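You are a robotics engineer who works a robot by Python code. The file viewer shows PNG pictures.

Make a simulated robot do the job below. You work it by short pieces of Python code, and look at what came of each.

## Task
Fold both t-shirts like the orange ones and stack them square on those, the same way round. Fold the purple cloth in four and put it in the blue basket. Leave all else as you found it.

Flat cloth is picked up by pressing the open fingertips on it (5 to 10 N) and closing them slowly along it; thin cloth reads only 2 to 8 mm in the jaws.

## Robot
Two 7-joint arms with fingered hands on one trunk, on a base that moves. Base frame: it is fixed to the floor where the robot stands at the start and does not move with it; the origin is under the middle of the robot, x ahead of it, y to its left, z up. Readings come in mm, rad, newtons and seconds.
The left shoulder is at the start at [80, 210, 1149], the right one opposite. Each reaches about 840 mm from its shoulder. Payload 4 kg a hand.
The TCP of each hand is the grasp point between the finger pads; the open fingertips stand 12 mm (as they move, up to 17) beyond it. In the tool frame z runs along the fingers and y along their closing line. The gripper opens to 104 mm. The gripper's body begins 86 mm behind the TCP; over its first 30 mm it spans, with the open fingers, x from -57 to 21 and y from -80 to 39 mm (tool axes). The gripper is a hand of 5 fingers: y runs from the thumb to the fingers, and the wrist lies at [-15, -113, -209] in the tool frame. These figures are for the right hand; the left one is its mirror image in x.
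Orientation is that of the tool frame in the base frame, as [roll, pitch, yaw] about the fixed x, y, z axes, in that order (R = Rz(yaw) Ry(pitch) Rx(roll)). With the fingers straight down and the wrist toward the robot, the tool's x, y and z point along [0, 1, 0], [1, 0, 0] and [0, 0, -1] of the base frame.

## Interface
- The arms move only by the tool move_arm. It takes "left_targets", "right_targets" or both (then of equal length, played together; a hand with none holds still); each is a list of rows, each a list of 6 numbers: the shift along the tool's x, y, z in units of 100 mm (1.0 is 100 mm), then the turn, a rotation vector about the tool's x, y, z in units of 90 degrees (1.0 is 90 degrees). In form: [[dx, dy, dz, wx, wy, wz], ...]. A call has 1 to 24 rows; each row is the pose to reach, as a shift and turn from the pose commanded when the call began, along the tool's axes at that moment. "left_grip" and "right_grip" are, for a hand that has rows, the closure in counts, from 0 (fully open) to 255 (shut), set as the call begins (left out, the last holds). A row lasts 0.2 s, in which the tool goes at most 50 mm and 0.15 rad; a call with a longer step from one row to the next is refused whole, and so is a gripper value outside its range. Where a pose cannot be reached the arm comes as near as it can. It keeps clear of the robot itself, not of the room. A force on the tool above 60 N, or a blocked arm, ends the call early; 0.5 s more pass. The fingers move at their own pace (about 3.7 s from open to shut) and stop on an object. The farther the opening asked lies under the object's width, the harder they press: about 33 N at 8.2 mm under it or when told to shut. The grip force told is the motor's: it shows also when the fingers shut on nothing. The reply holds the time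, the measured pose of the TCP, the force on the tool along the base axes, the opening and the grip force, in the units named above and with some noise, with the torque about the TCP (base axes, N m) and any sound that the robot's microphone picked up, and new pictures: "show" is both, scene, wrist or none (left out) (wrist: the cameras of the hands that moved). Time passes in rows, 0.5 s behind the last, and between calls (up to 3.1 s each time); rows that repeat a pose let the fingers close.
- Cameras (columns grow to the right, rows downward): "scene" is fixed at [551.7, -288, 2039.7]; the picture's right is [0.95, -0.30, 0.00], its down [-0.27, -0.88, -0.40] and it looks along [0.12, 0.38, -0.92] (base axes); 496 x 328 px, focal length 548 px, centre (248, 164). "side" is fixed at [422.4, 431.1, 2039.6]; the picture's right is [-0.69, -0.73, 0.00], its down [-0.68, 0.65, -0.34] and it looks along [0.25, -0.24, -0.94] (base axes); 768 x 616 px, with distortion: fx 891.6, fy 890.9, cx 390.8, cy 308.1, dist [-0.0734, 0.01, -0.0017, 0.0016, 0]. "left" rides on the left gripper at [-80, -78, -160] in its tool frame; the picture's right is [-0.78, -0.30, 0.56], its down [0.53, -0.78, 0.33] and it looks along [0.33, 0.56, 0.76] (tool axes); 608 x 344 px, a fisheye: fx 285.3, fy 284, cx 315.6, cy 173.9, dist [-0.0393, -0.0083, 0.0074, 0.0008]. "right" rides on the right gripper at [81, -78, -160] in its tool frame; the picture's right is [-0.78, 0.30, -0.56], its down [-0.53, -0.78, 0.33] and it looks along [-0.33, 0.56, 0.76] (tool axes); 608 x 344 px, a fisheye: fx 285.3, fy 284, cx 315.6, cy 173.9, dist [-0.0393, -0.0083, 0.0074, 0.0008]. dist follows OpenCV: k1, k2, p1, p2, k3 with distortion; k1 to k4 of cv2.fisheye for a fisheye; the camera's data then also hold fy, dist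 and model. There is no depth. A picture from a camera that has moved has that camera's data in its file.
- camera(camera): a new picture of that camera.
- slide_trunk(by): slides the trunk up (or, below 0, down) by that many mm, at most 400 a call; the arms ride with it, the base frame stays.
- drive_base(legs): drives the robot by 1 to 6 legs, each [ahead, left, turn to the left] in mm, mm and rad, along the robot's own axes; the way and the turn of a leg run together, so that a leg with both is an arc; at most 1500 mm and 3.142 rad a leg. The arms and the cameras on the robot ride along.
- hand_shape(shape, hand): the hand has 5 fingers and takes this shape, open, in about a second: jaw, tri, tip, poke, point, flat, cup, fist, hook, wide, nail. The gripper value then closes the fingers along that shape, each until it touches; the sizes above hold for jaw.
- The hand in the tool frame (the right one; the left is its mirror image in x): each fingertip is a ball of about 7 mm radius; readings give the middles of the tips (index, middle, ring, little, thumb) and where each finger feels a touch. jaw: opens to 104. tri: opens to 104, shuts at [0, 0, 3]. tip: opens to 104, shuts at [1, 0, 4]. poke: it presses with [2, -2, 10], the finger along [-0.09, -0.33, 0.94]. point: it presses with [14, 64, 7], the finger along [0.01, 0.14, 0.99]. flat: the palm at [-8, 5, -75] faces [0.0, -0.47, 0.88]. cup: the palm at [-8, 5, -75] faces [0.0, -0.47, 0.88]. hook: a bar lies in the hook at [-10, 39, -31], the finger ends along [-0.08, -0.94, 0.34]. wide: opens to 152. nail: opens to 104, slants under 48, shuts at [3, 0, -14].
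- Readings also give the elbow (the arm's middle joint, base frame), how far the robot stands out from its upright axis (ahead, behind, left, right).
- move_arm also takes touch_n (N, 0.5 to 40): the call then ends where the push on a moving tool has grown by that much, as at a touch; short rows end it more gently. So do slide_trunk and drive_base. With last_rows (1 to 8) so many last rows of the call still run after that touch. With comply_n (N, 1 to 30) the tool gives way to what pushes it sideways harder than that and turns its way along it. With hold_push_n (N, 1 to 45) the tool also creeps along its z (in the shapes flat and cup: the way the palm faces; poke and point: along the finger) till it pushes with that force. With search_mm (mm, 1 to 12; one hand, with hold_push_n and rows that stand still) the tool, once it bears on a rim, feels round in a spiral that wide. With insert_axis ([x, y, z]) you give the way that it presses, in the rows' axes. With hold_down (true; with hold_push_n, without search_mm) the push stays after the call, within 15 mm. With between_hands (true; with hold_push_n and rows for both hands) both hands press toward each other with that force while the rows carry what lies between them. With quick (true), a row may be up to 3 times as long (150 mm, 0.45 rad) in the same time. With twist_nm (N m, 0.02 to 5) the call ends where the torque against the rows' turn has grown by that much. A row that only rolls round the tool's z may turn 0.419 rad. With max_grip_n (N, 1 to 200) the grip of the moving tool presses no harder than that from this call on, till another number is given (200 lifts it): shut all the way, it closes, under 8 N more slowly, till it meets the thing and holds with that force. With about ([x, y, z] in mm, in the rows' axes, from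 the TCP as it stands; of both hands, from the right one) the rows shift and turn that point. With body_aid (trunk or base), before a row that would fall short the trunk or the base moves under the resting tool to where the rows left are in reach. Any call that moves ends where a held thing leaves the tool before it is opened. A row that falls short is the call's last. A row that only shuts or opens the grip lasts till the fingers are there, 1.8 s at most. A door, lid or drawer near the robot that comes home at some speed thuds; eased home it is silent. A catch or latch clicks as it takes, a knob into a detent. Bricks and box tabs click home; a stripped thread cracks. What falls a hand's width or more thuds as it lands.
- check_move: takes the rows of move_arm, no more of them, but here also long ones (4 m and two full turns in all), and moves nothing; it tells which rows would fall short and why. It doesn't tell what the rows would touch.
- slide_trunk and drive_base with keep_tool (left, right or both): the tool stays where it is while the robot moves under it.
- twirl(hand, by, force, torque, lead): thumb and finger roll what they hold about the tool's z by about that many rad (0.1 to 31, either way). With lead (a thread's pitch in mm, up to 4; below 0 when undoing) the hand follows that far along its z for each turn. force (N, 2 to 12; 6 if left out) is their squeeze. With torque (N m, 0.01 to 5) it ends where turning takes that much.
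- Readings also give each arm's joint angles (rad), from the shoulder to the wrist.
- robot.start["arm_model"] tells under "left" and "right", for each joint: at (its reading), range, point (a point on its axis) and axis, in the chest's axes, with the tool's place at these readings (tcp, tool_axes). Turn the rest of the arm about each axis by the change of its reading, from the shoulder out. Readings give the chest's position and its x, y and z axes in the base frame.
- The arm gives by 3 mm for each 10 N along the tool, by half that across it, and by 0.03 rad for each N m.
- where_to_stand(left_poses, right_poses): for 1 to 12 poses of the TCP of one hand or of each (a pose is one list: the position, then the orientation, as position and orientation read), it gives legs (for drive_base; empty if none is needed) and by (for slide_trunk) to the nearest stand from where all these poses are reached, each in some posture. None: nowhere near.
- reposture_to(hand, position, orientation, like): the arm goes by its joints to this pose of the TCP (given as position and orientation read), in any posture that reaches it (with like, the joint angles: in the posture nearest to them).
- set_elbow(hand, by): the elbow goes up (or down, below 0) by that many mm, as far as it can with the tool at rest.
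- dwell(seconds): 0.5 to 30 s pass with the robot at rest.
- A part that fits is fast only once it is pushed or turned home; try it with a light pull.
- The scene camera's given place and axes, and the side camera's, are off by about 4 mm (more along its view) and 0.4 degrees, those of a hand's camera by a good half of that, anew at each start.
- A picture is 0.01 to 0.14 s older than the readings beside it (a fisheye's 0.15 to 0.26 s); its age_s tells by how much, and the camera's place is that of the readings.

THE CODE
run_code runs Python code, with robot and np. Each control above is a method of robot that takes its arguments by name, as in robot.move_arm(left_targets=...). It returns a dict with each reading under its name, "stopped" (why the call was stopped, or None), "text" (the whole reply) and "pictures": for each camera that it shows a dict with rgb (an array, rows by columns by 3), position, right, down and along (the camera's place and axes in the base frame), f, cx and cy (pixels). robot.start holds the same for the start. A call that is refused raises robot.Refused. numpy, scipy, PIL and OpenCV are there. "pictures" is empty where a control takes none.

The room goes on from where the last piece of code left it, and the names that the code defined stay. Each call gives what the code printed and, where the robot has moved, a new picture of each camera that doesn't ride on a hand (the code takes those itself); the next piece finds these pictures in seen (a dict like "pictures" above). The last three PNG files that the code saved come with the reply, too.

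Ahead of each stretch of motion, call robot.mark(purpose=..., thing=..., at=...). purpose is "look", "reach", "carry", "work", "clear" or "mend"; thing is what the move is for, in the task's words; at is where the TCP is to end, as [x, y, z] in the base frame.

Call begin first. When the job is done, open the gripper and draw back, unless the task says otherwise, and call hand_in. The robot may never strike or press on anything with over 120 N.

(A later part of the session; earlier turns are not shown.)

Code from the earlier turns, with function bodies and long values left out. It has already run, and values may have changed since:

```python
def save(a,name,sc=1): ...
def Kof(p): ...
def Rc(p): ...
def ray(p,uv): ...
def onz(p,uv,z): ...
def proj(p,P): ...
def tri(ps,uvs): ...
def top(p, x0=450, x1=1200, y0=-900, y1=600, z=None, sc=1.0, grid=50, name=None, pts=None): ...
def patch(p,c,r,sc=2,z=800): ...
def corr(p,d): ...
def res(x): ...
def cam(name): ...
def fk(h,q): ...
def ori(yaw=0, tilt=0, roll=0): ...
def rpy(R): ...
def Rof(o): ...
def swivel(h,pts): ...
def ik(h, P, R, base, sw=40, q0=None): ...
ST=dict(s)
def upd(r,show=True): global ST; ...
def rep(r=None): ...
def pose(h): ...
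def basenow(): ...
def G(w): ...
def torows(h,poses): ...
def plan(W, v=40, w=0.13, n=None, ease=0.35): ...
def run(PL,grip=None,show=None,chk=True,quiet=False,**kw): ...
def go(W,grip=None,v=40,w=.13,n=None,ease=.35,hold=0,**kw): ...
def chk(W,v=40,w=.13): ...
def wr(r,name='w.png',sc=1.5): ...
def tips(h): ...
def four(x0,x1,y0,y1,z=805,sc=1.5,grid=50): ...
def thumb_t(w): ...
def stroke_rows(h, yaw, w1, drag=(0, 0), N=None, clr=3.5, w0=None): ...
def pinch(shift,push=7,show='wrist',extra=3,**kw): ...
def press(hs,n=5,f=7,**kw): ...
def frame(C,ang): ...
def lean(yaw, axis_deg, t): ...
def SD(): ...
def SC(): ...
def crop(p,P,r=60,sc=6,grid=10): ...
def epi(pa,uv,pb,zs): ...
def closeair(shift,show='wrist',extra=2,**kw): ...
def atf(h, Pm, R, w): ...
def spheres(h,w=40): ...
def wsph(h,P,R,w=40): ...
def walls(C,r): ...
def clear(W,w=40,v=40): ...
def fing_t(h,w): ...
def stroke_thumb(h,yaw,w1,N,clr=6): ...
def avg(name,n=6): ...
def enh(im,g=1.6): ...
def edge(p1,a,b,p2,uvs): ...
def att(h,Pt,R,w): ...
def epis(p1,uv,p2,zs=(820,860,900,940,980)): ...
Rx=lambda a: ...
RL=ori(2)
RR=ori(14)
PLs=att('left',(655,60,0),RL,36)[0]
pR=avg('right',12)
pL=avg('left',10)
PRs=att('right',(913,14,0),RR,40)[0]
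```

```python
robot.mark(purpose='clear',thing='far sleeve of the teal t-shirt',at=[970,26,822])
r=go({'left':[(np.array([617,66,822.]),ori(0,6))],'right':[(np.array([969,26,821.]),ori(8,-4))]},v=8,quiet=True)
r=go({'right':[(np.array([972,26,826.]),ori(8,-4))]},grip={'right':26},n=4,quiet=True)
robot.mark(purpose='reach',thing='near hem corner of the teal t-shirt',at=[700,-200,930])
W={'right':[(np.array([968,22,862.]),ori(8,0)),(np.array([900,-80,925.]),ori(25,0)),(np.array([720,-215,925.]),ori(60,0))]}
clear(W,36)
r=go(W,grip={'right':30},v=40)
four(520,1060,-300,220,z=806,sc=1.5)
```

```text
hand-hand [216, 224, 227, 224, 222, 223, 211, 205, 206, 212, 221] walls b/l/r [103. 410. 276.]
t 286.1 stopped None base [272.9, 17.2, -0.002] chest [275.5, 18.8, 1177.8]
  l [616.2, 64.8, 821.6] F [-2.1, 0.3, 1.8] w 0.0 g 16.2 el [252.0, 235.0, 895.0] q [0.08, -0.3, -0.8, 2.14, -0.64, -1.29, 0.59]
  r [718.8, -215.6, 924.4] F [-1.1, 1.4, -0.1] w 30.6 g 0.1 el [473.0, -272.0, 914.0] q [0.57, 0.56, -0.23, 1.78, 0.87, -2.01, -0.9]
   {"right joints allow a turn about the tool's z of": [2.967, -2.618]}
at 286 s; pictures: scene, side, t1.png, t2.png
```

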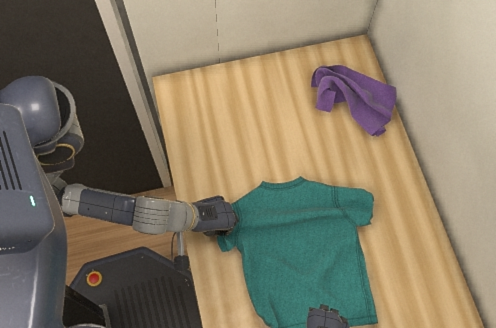

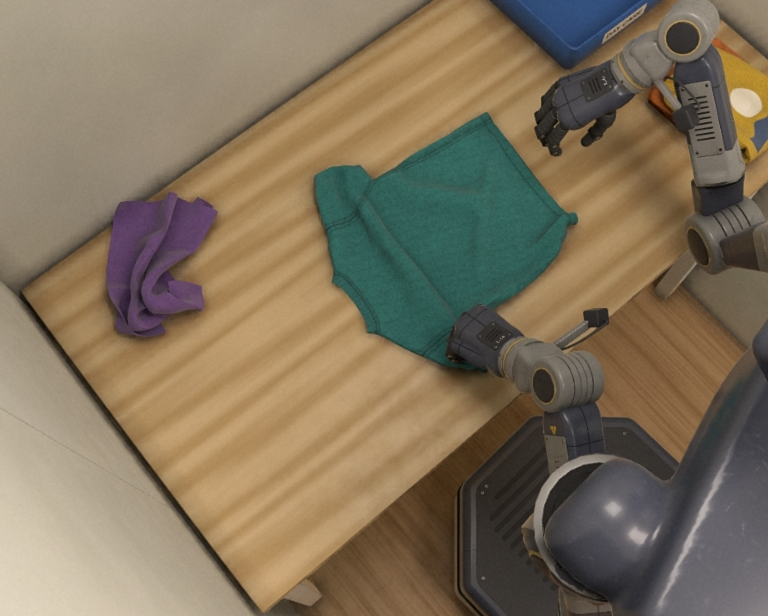

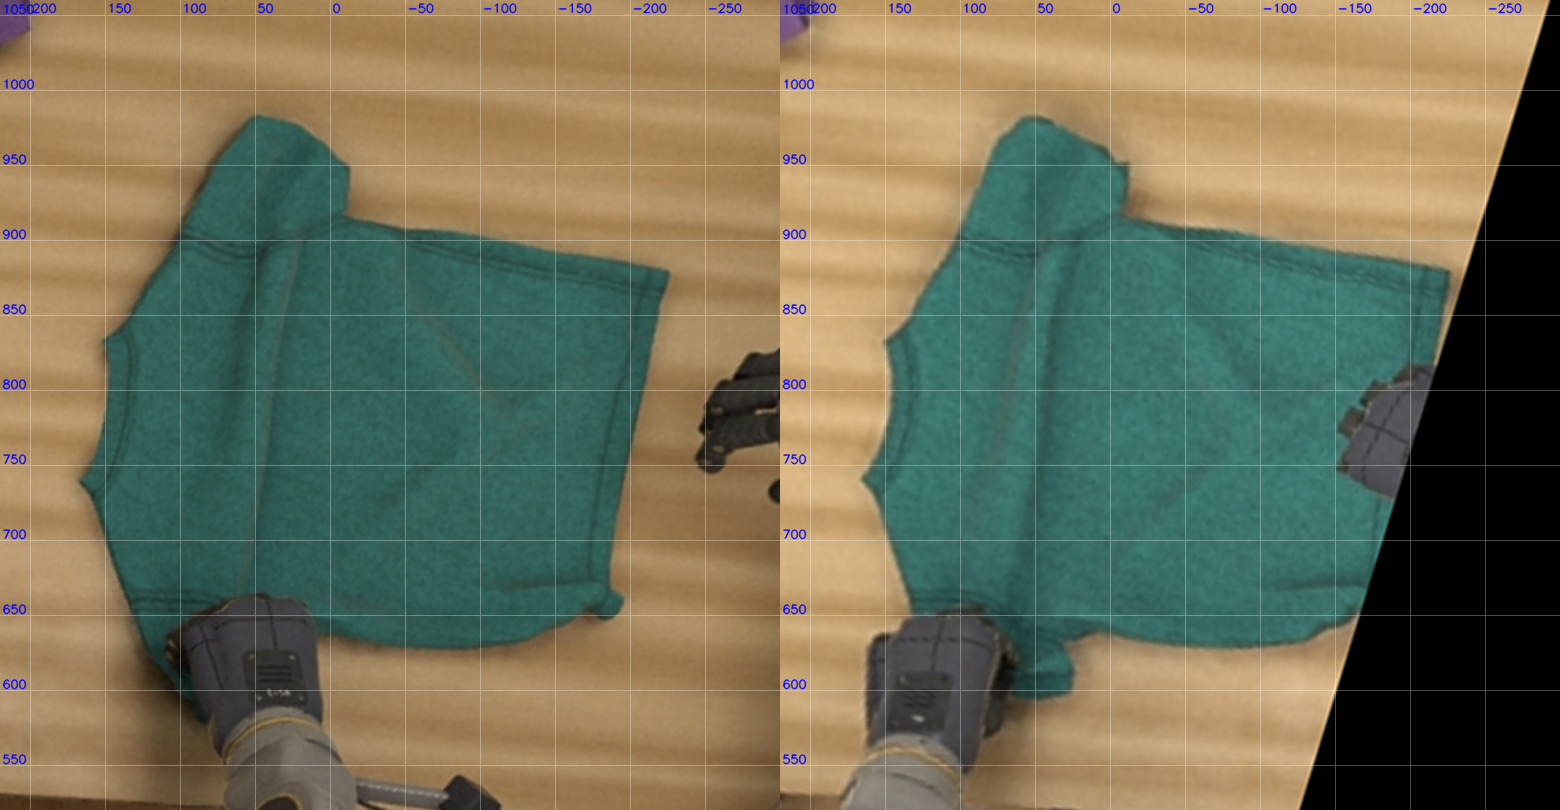

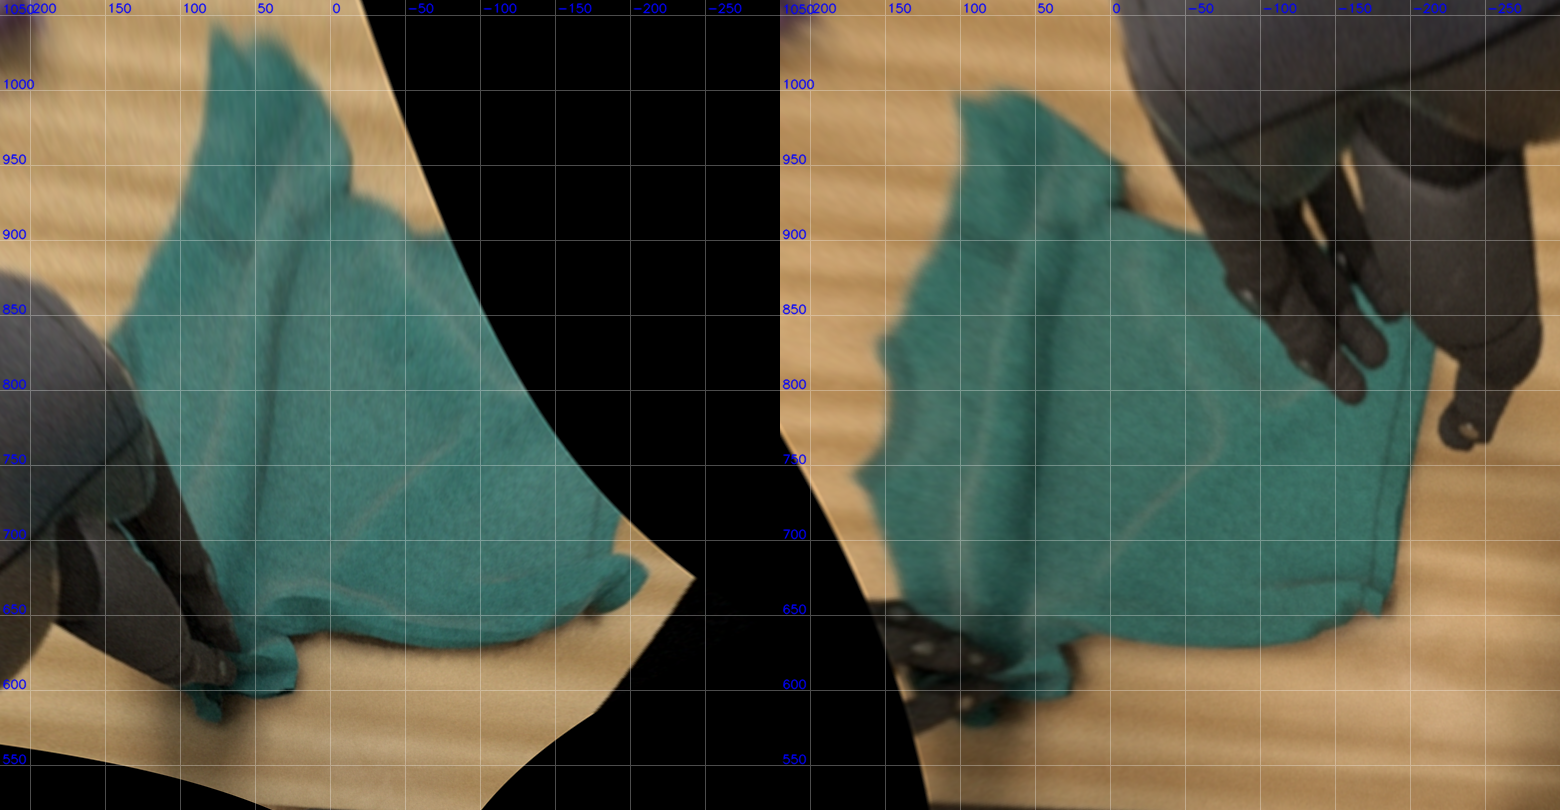

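```python
pR=avg('right',10);pL=avg('left',10);pS=avg('side',8)
save(enh(crop(pR,(655,-160,808),r=60,sc=9),1.8),'a.png');save(enh(crop(pL,(655,-150,808),r=55,sc=9),1.8),'b.png');save(enh(top(pS,590,730,-220,-60,z=808,sc=7,grid=20),1.7),'c.png')
```

```text
at 286 s; pictures: a.png, b.png, c.png
```

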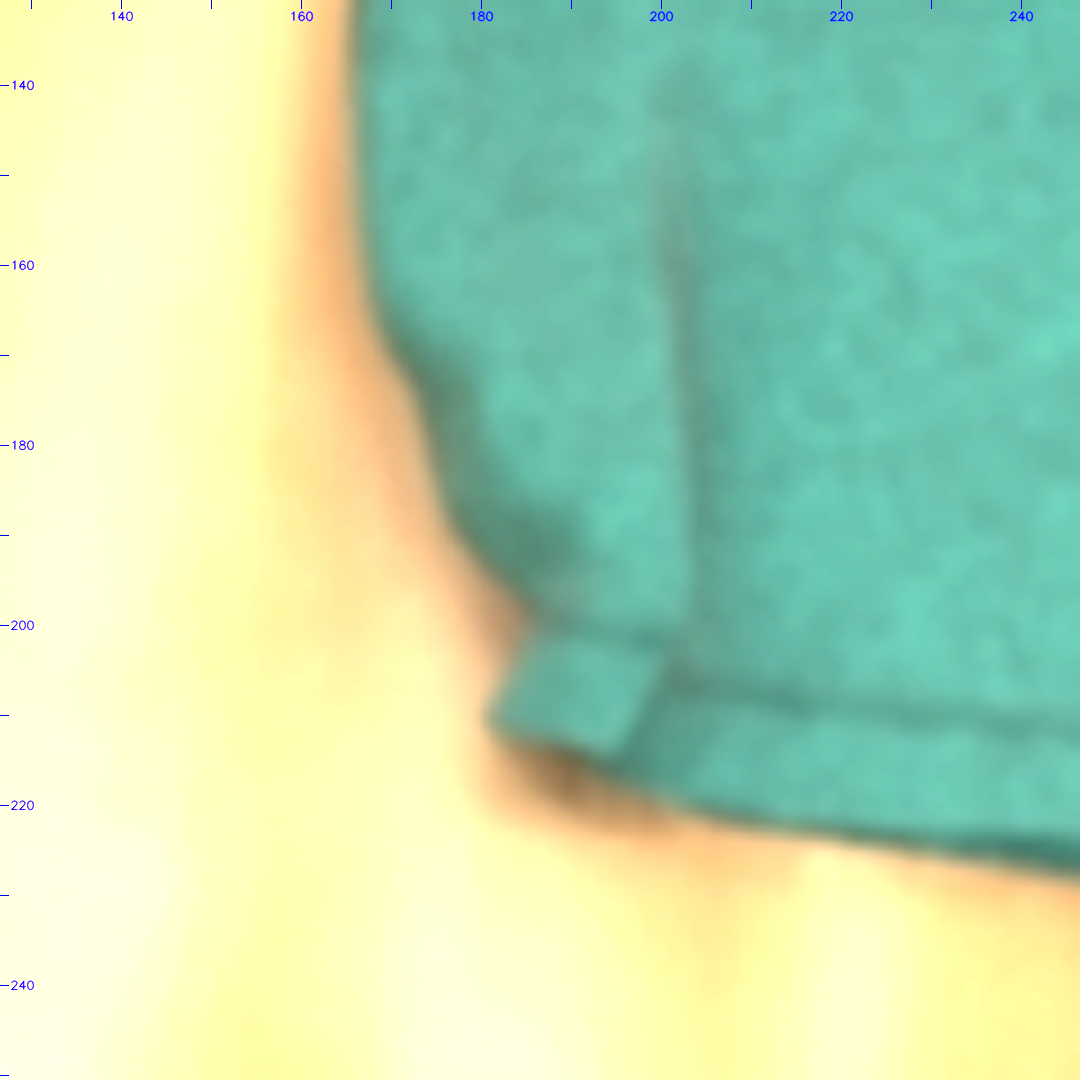

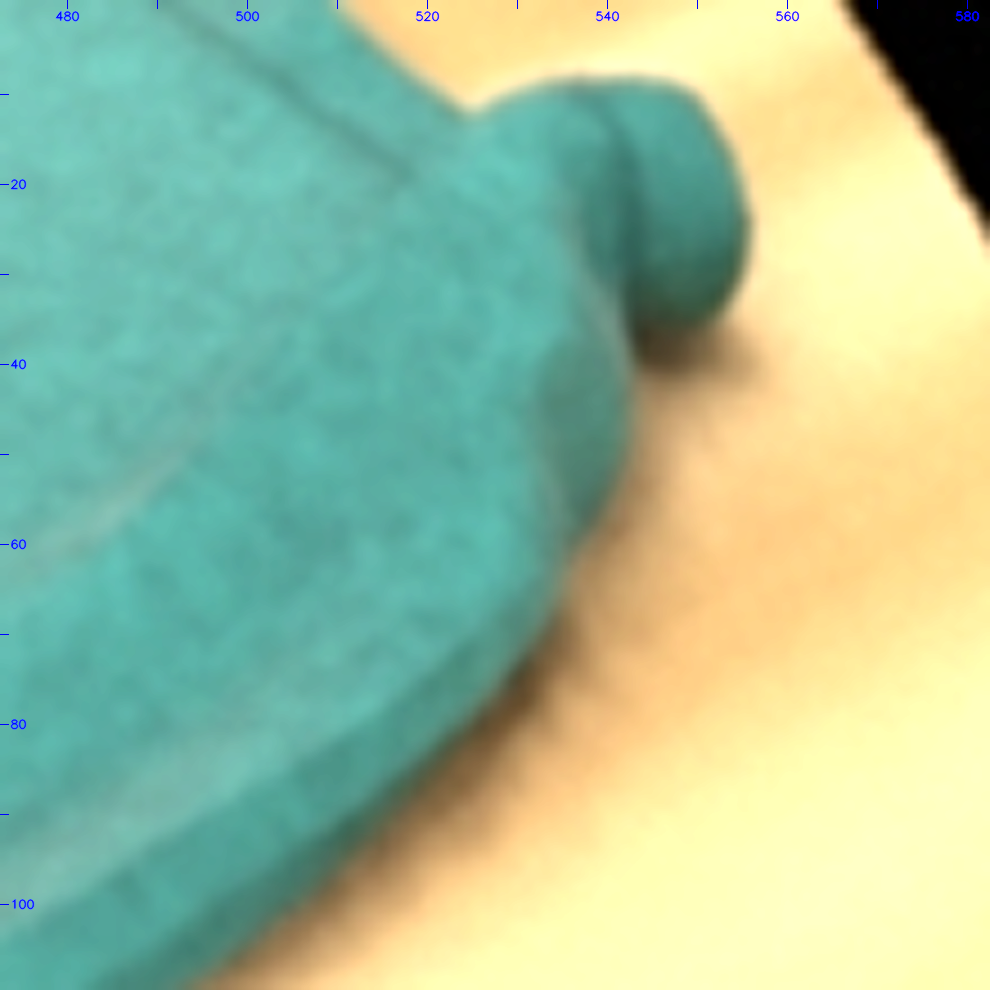

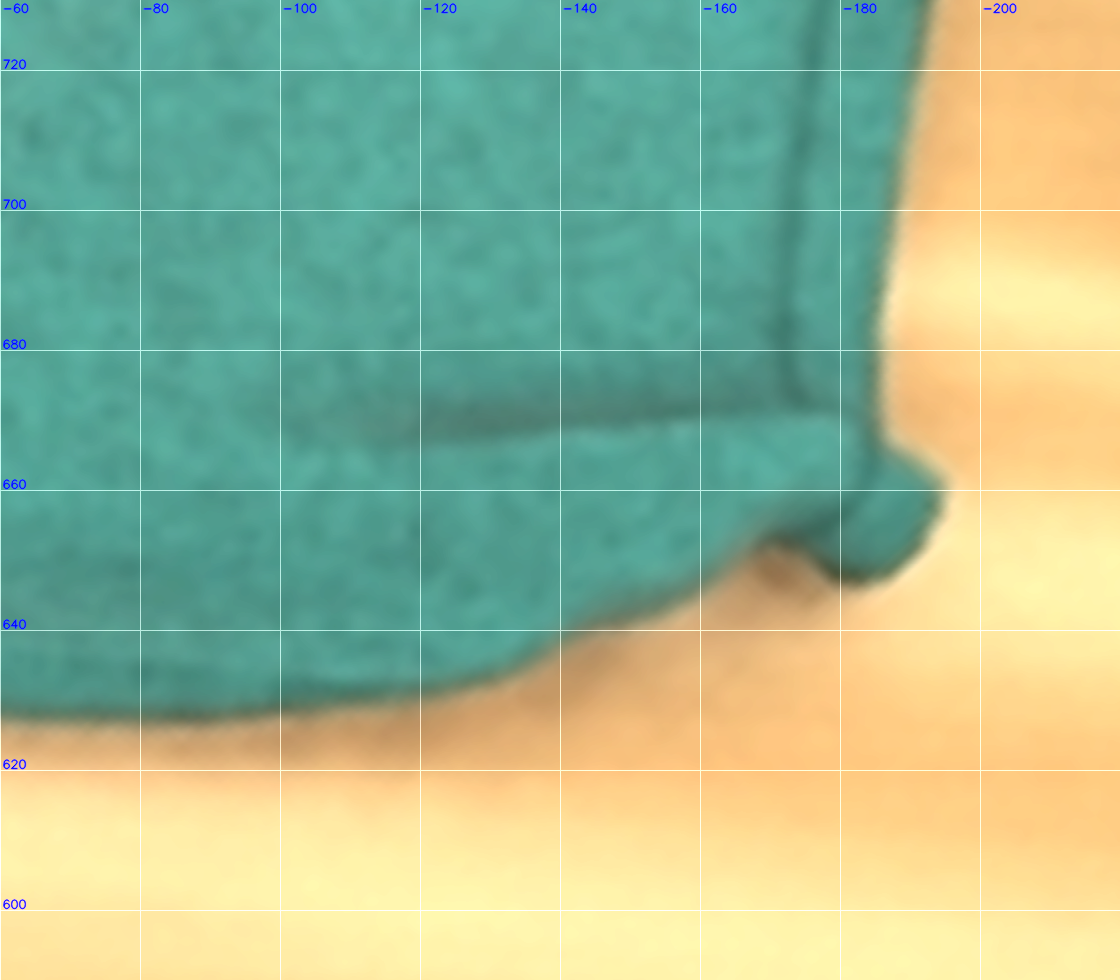

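```python
R1=ori(-4,8)
Pt=np.array([657,-173,822.])
W={'right':[(np.array([675,-190,885.]),ori(20,6)),(Pt+[0,0,28],R1),(Pt,R1)]}
W2={'right':[(Pt+[4,0,25],ori(-4,-5)),(Pt+[22,-2,42],ori(-4,-25))]}
chk({'right':W['right']+W2['right']});clear({'right':W['right']+W2['right']},30)
robot.mark(purpose='reach',thing='curled hem corner of the teal t-shirt',at=Pt.tolist())
r=go(W,v=25)
print(tips('right').round(0))
save(enh(crop(avg('left',4),(655,-165,815),r=60,sc=8),1.7),'b.png');save(enh(crop(avg('right',4),(655,-165,815),r=70,sc=7),1.8),'a.png')
```

```text
15 every row is in reach
right fingertips at the last pose, as now bent (base frame): [[698.0, -170.0, 851.0], [697.0, -187.0, 851.0], [698.0, -204.0, 854.0], [703.0, -219.0, 865.0], [657.0, -173.0, 871.0]]
hand-hand [205, 188, 169, 149, 127, 105, 81, 57, 39, 35, 54, 78, 102, 124, 143] walls b/l/r [337. 412. 279.]
t 288.7 stopped None base [272.9, 17.2, -0.002] chest [274.8, 19.5, 1178.5]
  l [616.1, 65.4, 821.6] F [-2.3, 2.3, 0.8] w 0.0 g 16.1 el [252.0, 235.0, 896.0] q [0.08, -0.3, -0.79, 2.14, -0.64, -1.29, 0.59]
  r [656.7, -172.8, 822.3] F [-1.2, -0.1, 1.3] w 30.6 g 0.0 el [237.0, -138.0, 907.0] q [0.49, -0.38, -0.43, 2.22, -0.12, -1.1, -0.06]
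   {"right joints allow a turn about the tool's z of": [1.047, -4.712]}
[[ 679. -168.  821.]
 [ 678. -186.  822.]
 [ 677. -203.  826.]
 [ 676. -217.  837.]
 [ 634. -171.  816.]]
at 289 s; pictures: scene, side, b.png, a.png
```

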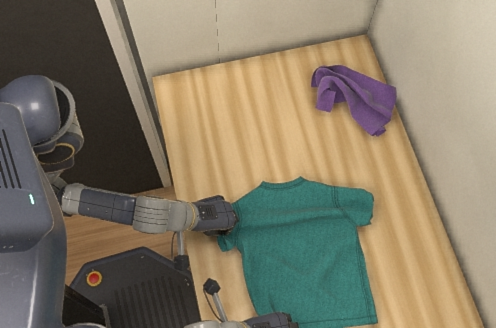

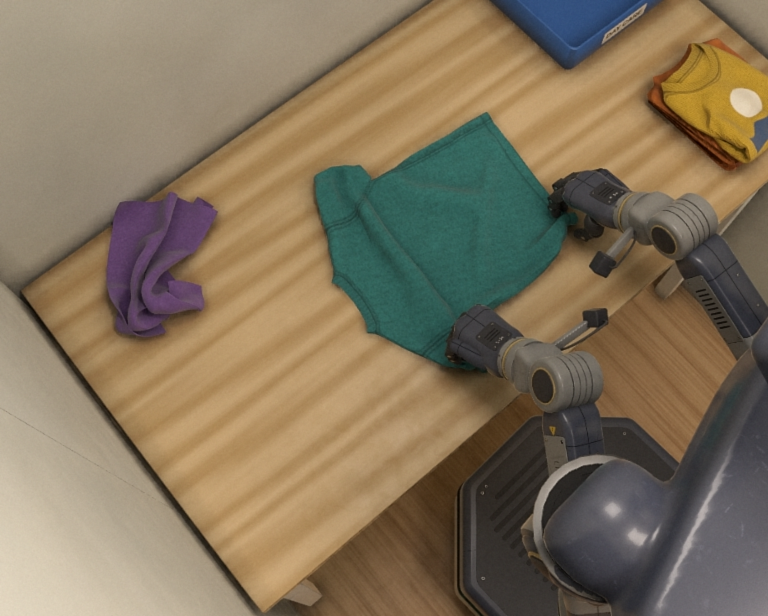

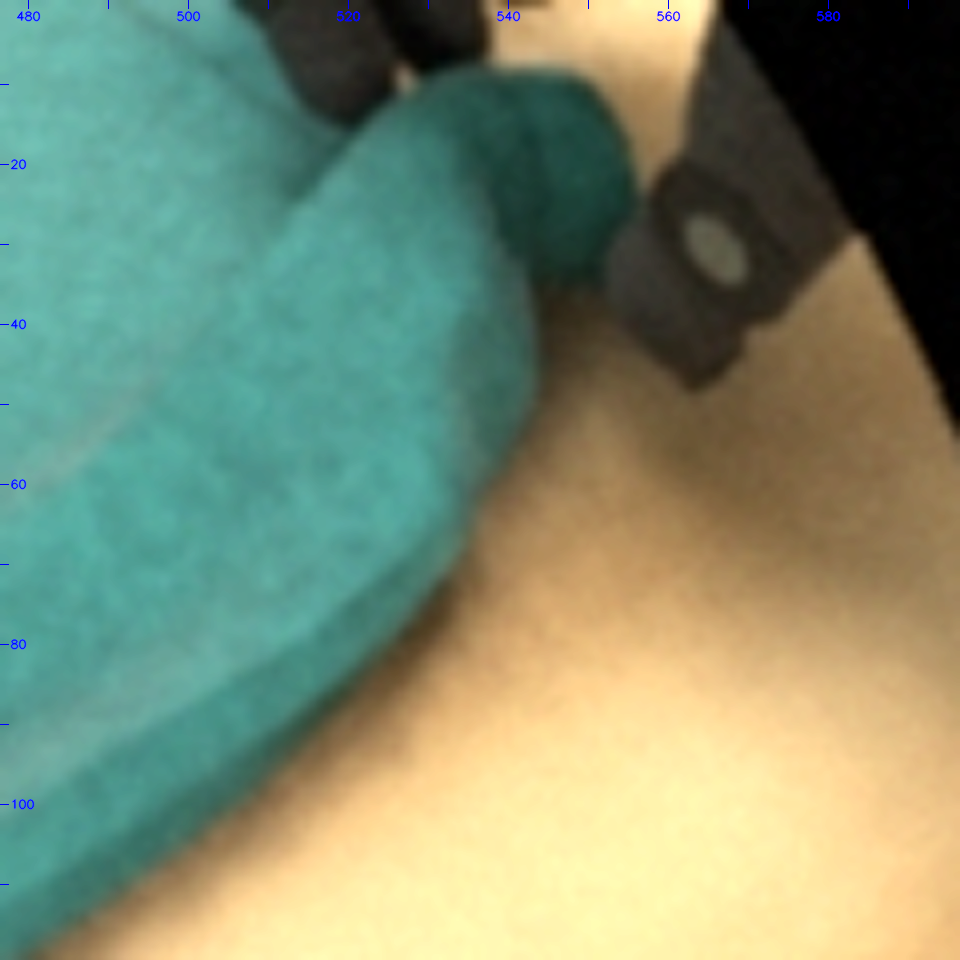

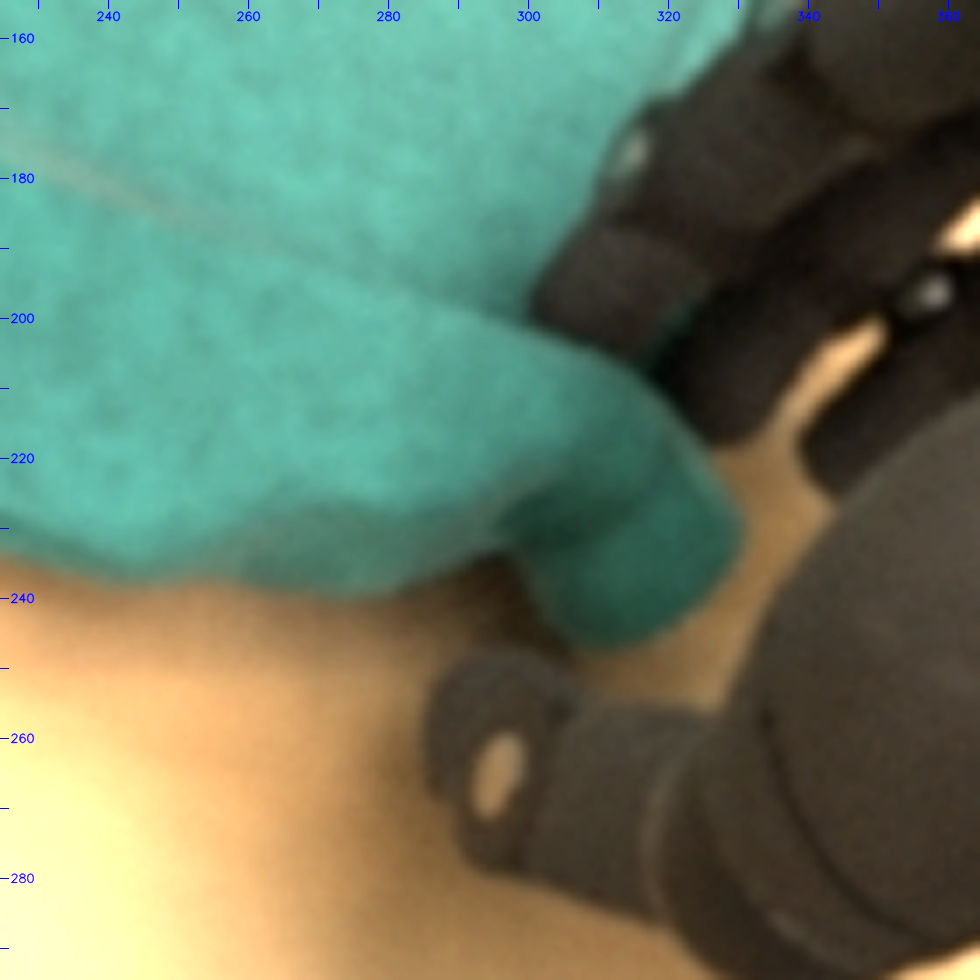

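```python
r=go({'right':[(Pt+[0,2,-2],ori(-4,5))]},grip={'right':0},n=8,quiet=True,max_grip_n=14)
print(ST['right_fingertips'])
robot.mark(purpose='work',thing='curled hem corner of the teal t-shirt',at=(Pt+[22,-2,42]).tolist())
r=go(W2,v=14)
print(ST['right_fingertips'])
P=pose('right')[0]
save(enh(crop(avg('left',4),P-[0,0,20],r=70,sc=7),1.7),'b.png');save(enh(crop(avg('right',4),P-[0,0,10],r=80,sc=6),1.8),'a.png')
```

```text
[[6.3, 5.0, 5.3], [-10.9, 4.2, 6.5], [-27.8, 0.1, 0.0], [-43.5, 1.8, -12.0], [0.6, -10.9, 3.9]]
t 292.6 stopped None base [272.9, 17.2, -0.002] chest [275.6, 19.1, 1178.0]
  l [616.0, 65.0, 821.6] F [-0.4, 1.6, 0.5] w 0.0 g 15.9 el [252.0, 236.0, 895.0] q [0.08, -0.3, -0.8, 2.14, -0.64, -1.29, 0.59]
  r [678.6, -174.9, 863.9] F [-2.4, 0.8, 0.7] w 0.0 g 14.2 el [454.0, -302.0, 918.0] q [0.74, 0.56, -0.94, 1.9, 0.43, -1.99, 0.47]
   {"right joints allow a turn about the tool's z of": [2.443, -3.316]}
[[9.3, 3.2, 3.8], [-10.3, 1.8, 5.0], [-27.8, 0.1, 0.0], [-43.5, 1.8, -12.0], [0.4, -9.4, 3.6]]
at 293 s; pictures: scene, side, b.png, a.png
```

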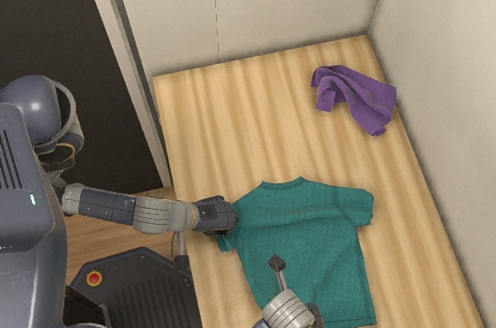

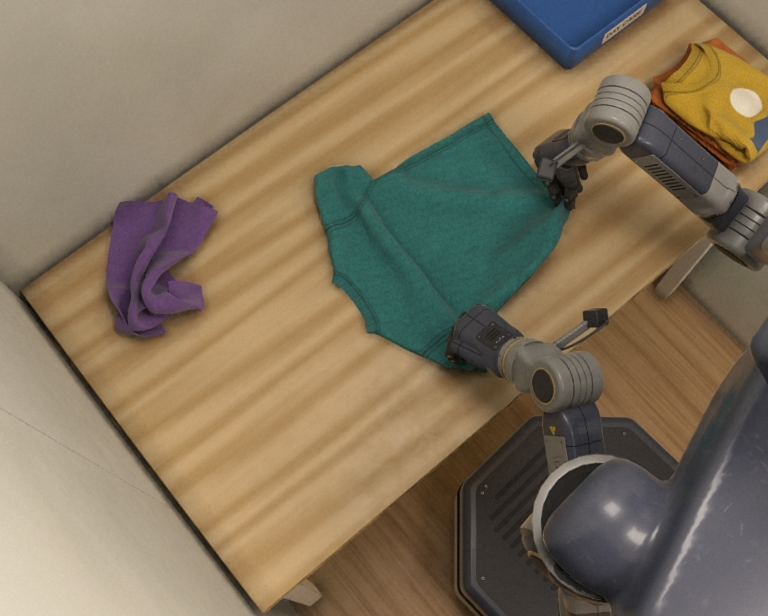

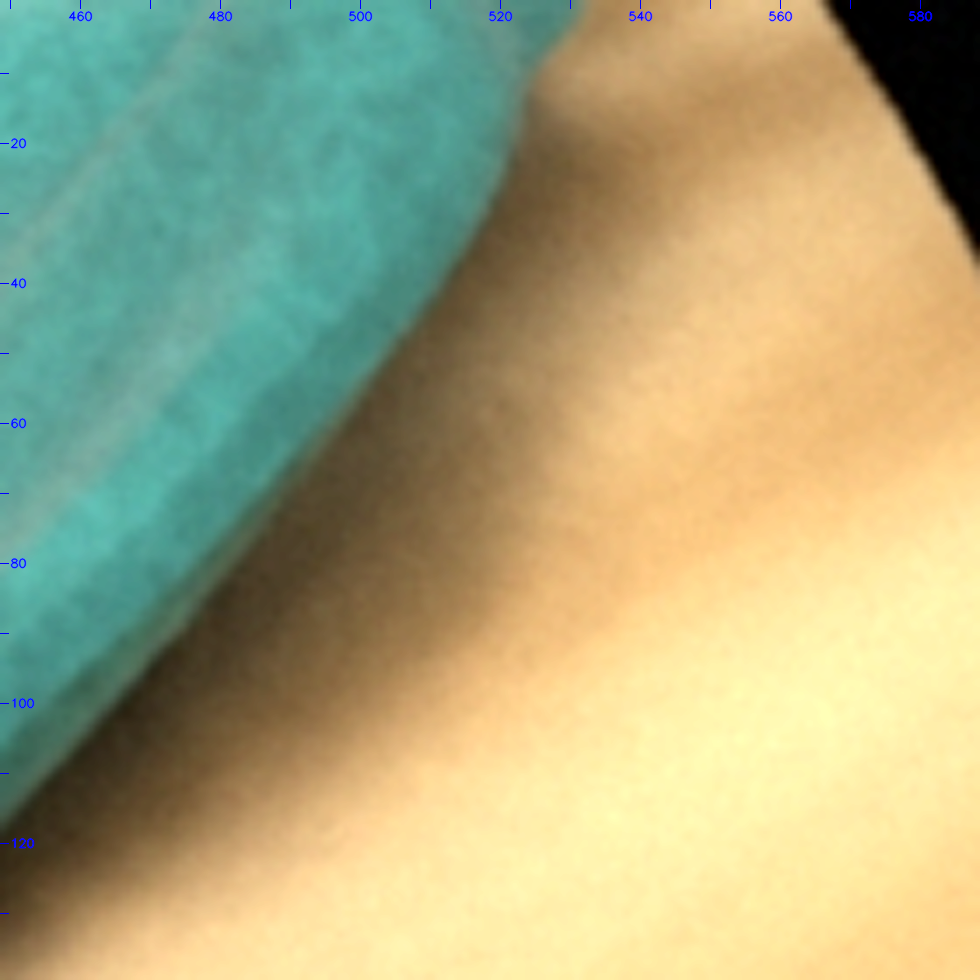

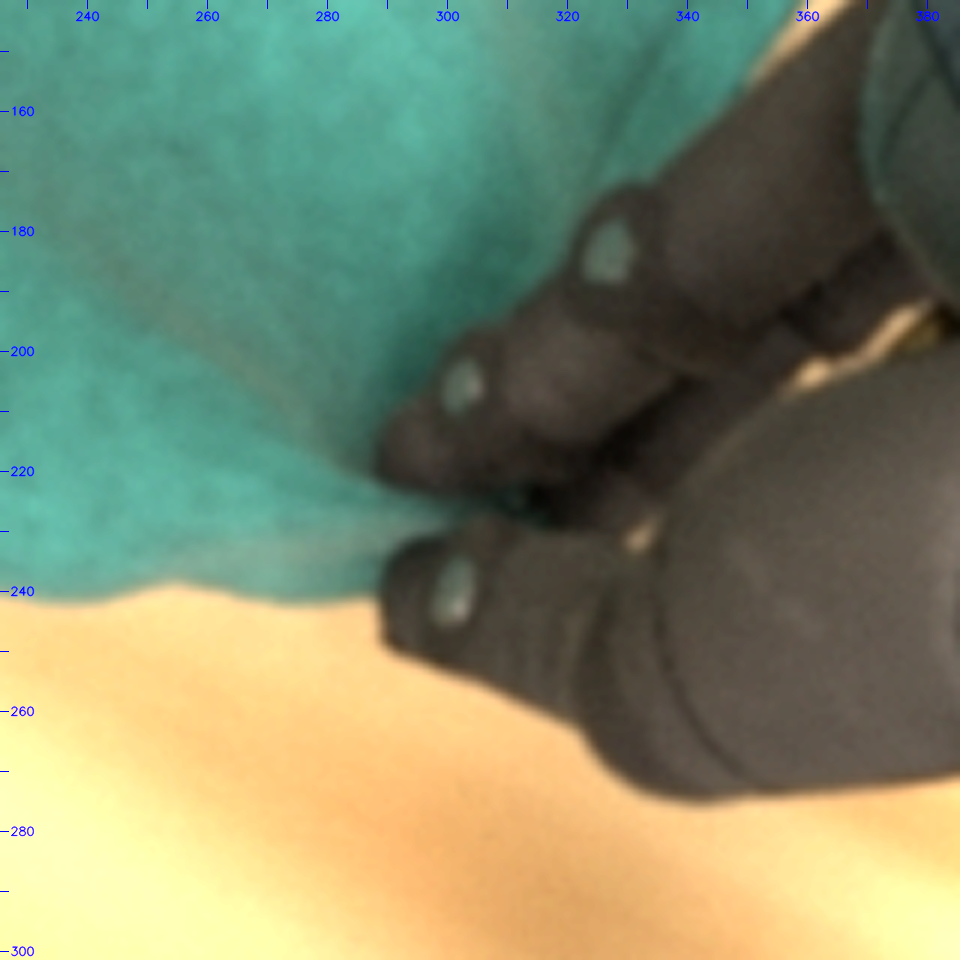

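```python
pS=avg('side',12);save(enh(crop(pS,P-[0,0,20],r=45,sc=11),1.9),'b.png');pL=avg('left',4);save(enh(pL['rgb'],1.5),'a.png',2);print(proj(pS,tips('right')).round(0),proj(pS,[P-[0,0,30],P-[0,0,55]]).round(0),proj(pL,[P,P-[0,0,20],P-[0,0,40],P-[0,0,60]]).round(0))
```

```text
[[558. 200.]
 [568. 194.]
 [577. 185.]
 [583. 173.]
 [568. 200.]] [[560. 205.]
 [557. 212.]] [[515. -32.]
 [520. -12.]
 [524.   7.]
 [526.  25.]]
at 293 s; pictures: b.png, a.png
```

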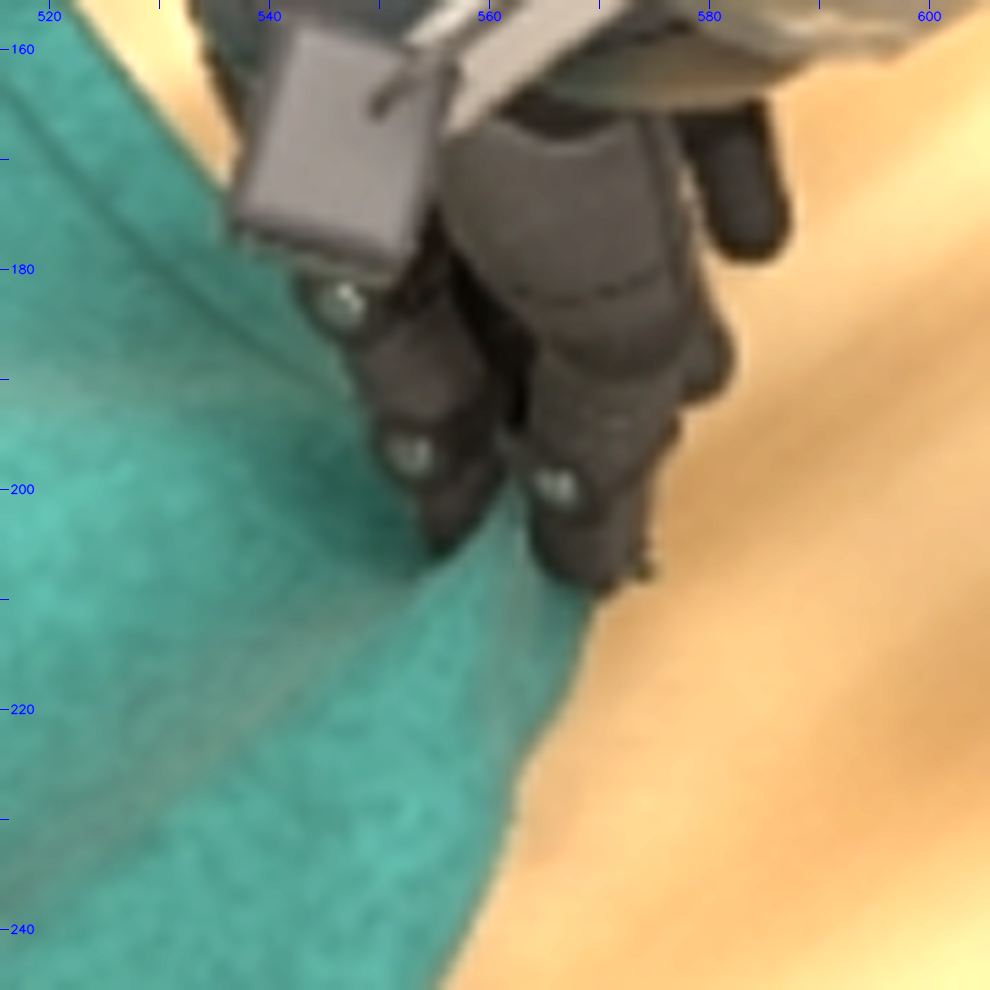

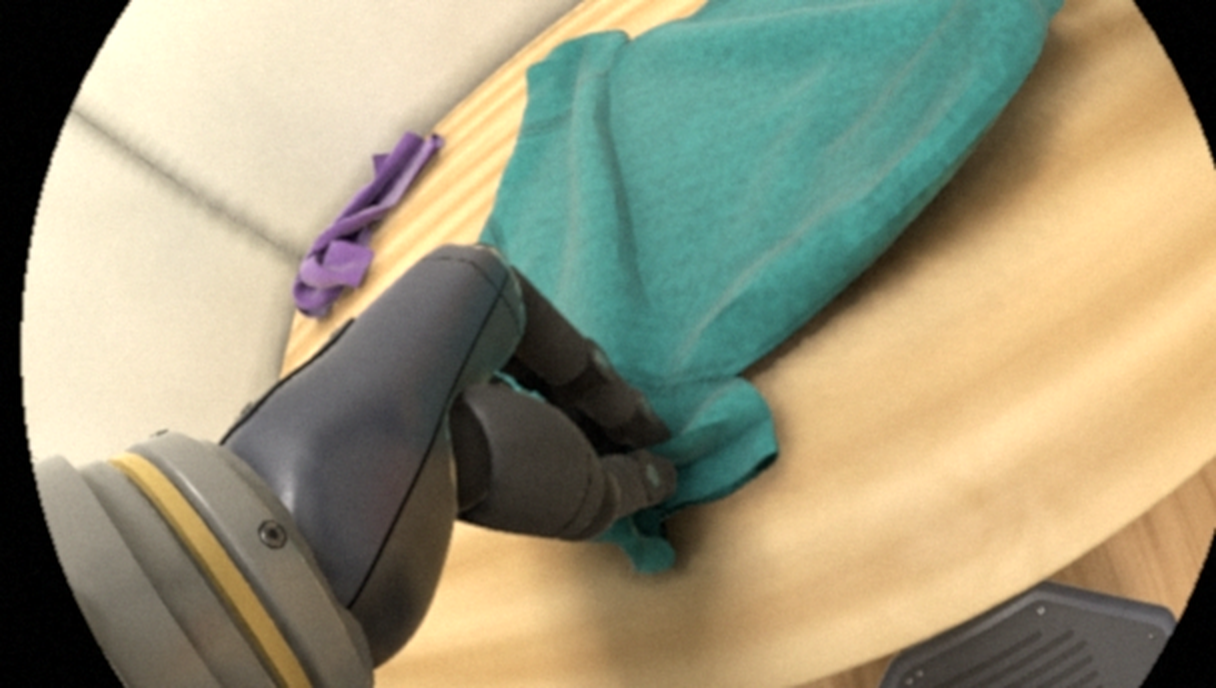

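```python
robot.mark(purpose='work',thing='curled hem corner of the teal t-shirt',at=[634,-172,813])
r=go({'right':[(np.array([662,-175,838.]),ori(-6,-18)),(np.array([656,-174,822.]),ori(-8,-8)),(np.array([656,-174,817.]),ori(-8,0))]},v=16,quiet=True)
r=press(['right'],n=4,f=4)
def spread(h,f,w,push=4):
    N=int(np.ceil(w/28/.2))+1;tot=f*w/2
    a={h+'_targets':[[0,float(np.sign(tot)*min(abs(tot),abs(f)*2.8*(i+1)))/100,0,0,0,0] for i in range(N)],h+'_grip':int(round(255*(1-w/104)))}
    return upd(robot.move_arm(**a,hold_push_n=push))
r=spread('right',-1,44)
print(tips('right').round(0))
save(enh(crop(avg('left',4),(640,-165,810),r=60,sc=8),1.7),'b.png');save(enh(crop(avg('right',4),(640,-165,810),r=80,sc=6),1.8),'a.png')
```

```text
t 295.4 stopped None base [272.8, 17.2, -0.002] chest [274.9, 19.7, 1178.4]
  l [616.1, 65.5, 821.5] F [0.2, 0.4, 0.9] w 0.0 g 16.4 el [252.0, 235.0, 896.0] q [0.08, -0.3, -0.79, 2.14, -0.64, -1.29, 0.59]
  r [656.5, -173.4, 816.7] F [-1.0, -0.5, 3.8] w 0.0 g 13.8 el [279.0, -94.0, 904.0] q [1.04, -0.37, -0.92, 2.18, -0.24, -1.29, -0.13]
   {"right joints allow a turn about the tool's z of": [1.571, -4.363]}
t 298.1 stopped None base [272.9, 17.2, -0.002] chest [274.8, 19.6, 1178.6]
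  l [616.0, 65.4, 821.5] F [-0.6, 0.5, 1.5] w 0.0 g 16.0 el [252.0, 235.0, 896.0] q [0.08, -0.3, -0.79, 2.14, -0.64, -1.29, 0.59]
  r [634.7, -170.8, 813.2] F [-0.3, 0.2, 5.3] w 43.6 g 0.0 el [247.0, -113.0, 909.0] q [0.72, -0.4, -0.65, 2.23, -0.23, -1.25, -0.05]
   {"right joints allow a turn about the tool's z of": [0.0, -4.363]}
[[ 664. -169.  809.]
 [ 662. -184.  809.]
 [ 660. -203.  813.]
 [ 660. -217.  827.]
 [ 605. -167.  811.]]
at 298 s; pictures: scene, side, b.png, a.png
```

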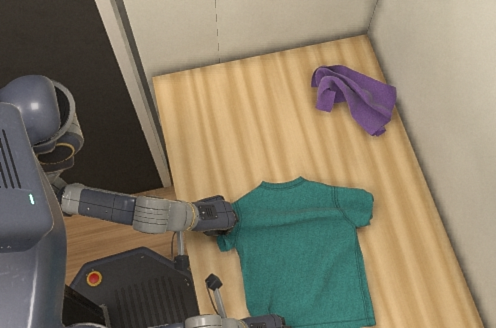

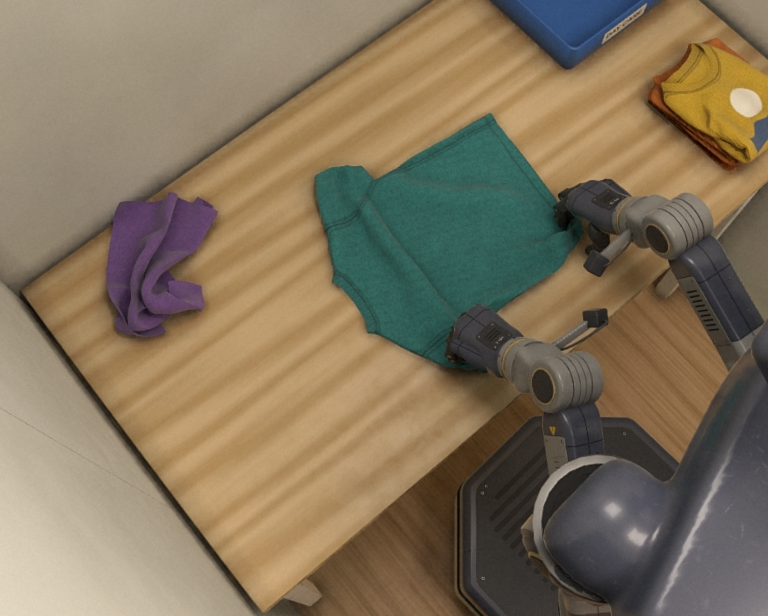

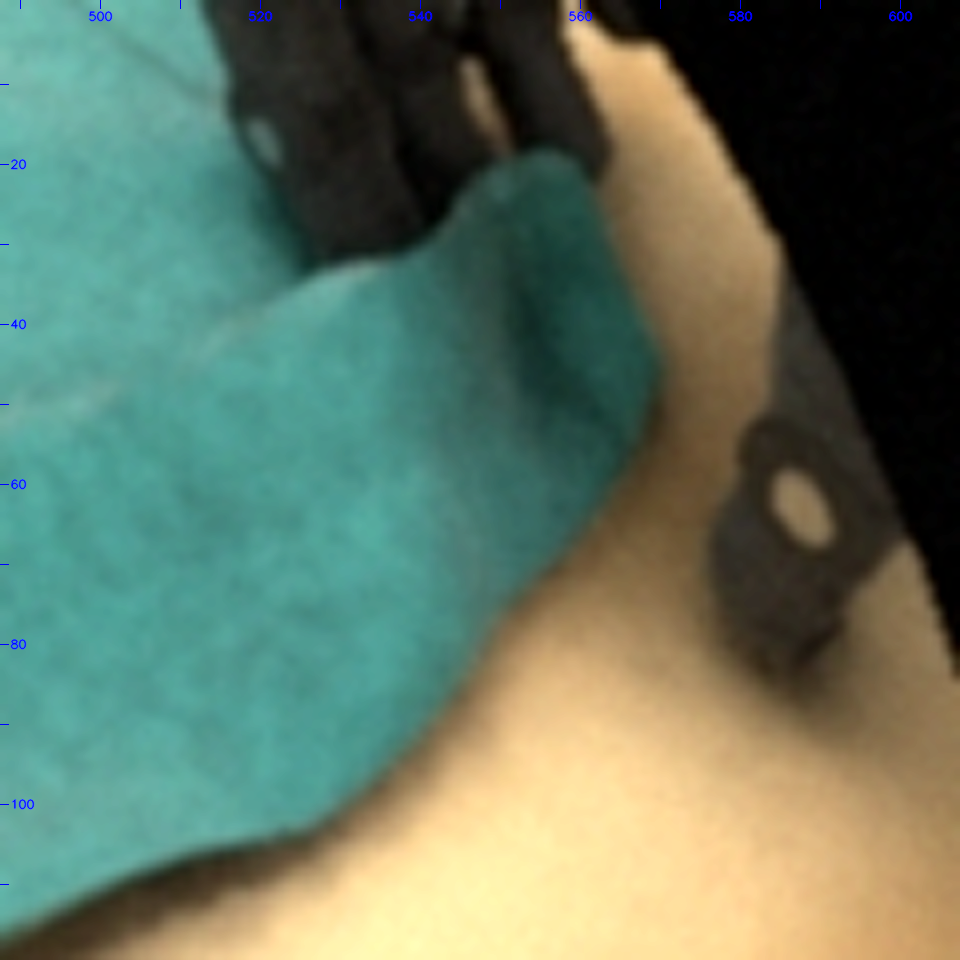

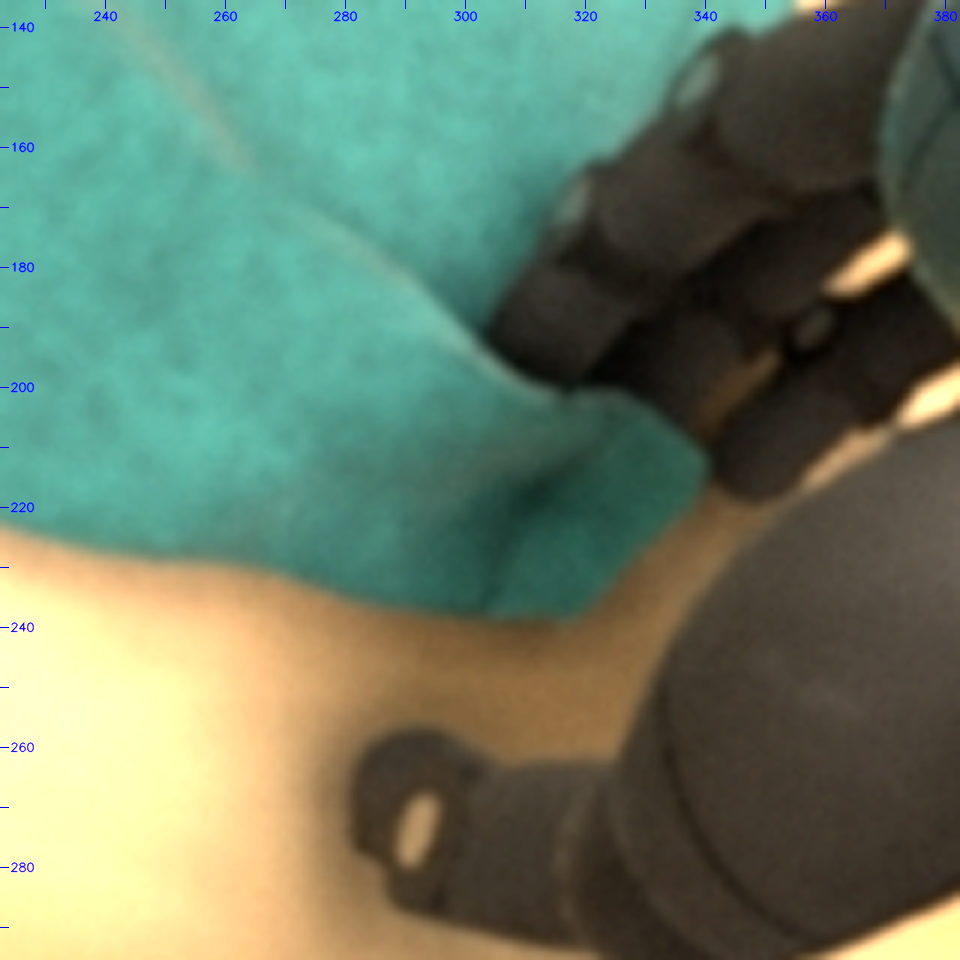

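```python
robot.mark(purpose='reach',thing='near hem corner of the teal t-shirt',at=[636,-150,850])
W={'right':[(np.array([634,-172,840.]),ori(-5,0)),(np.array([634,-172,865.]),ori(35,4)),(np.array([636,-160,858.]),ori(72,4))]}
clear(W,36);chk({'right':W['right']+[(np.array([636,-150,815.]),ori(80,0))]})
r=go(W,grip={'right':34},v=25)
pS=avg('side',6);pR=avg('right',6);pC=avg('scene',6)
save(enh(top(pS,560,1010,-260,200,z=806,sc=2.4,grid=50),1.4),'a.png')
save(enh(top(pR,580,740,-220,-40,z=806,sc=5.5,grid=20,pts=tips('right')),1.5),'b.png')
```

```text
hand-hand [38, 43, 52, 63, 78, 93, 109, 123, 135, 139, 137, 135] walls b/l/r [417. 411. 307.]
13 every row is in reach
right fingertips at the last pose, as now bent (base frame): [[635.0, -120.0, 809.0], [651.0, -123.0, 809.0], [668.0, -126.0, 813.0], [684.0, -126.0, 826.0], [631.0, -179.0, 810.0]]
t 301.0 stopped None base [272.9, 17.2, -0.002] chest [275.5, 19.2, 1178.6]
  l [616.4, 65.1, 821.5] F [-0.6, 0.5, 1.5] w 0.0 g 16.2 el [252.0, 235.0, 896.0] q [0.08, -0.3, -0.79, 2.14, -0.64, -1.29, 0.59]
  r [636.5, -160.2, 856.5] F [-0.3, -1.2, -0.7] w 32.0 g 0.1 el [376.0, -221.0, 880.0] q [0.75, 0.18, -0.42, 1.96, 0.89, -1.96, -1.15]
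   {"right joints allow a turn about the tool's z of": [2.094, -2.967]}
at 301 s; pictures: scene, side, a.png, b.png
```

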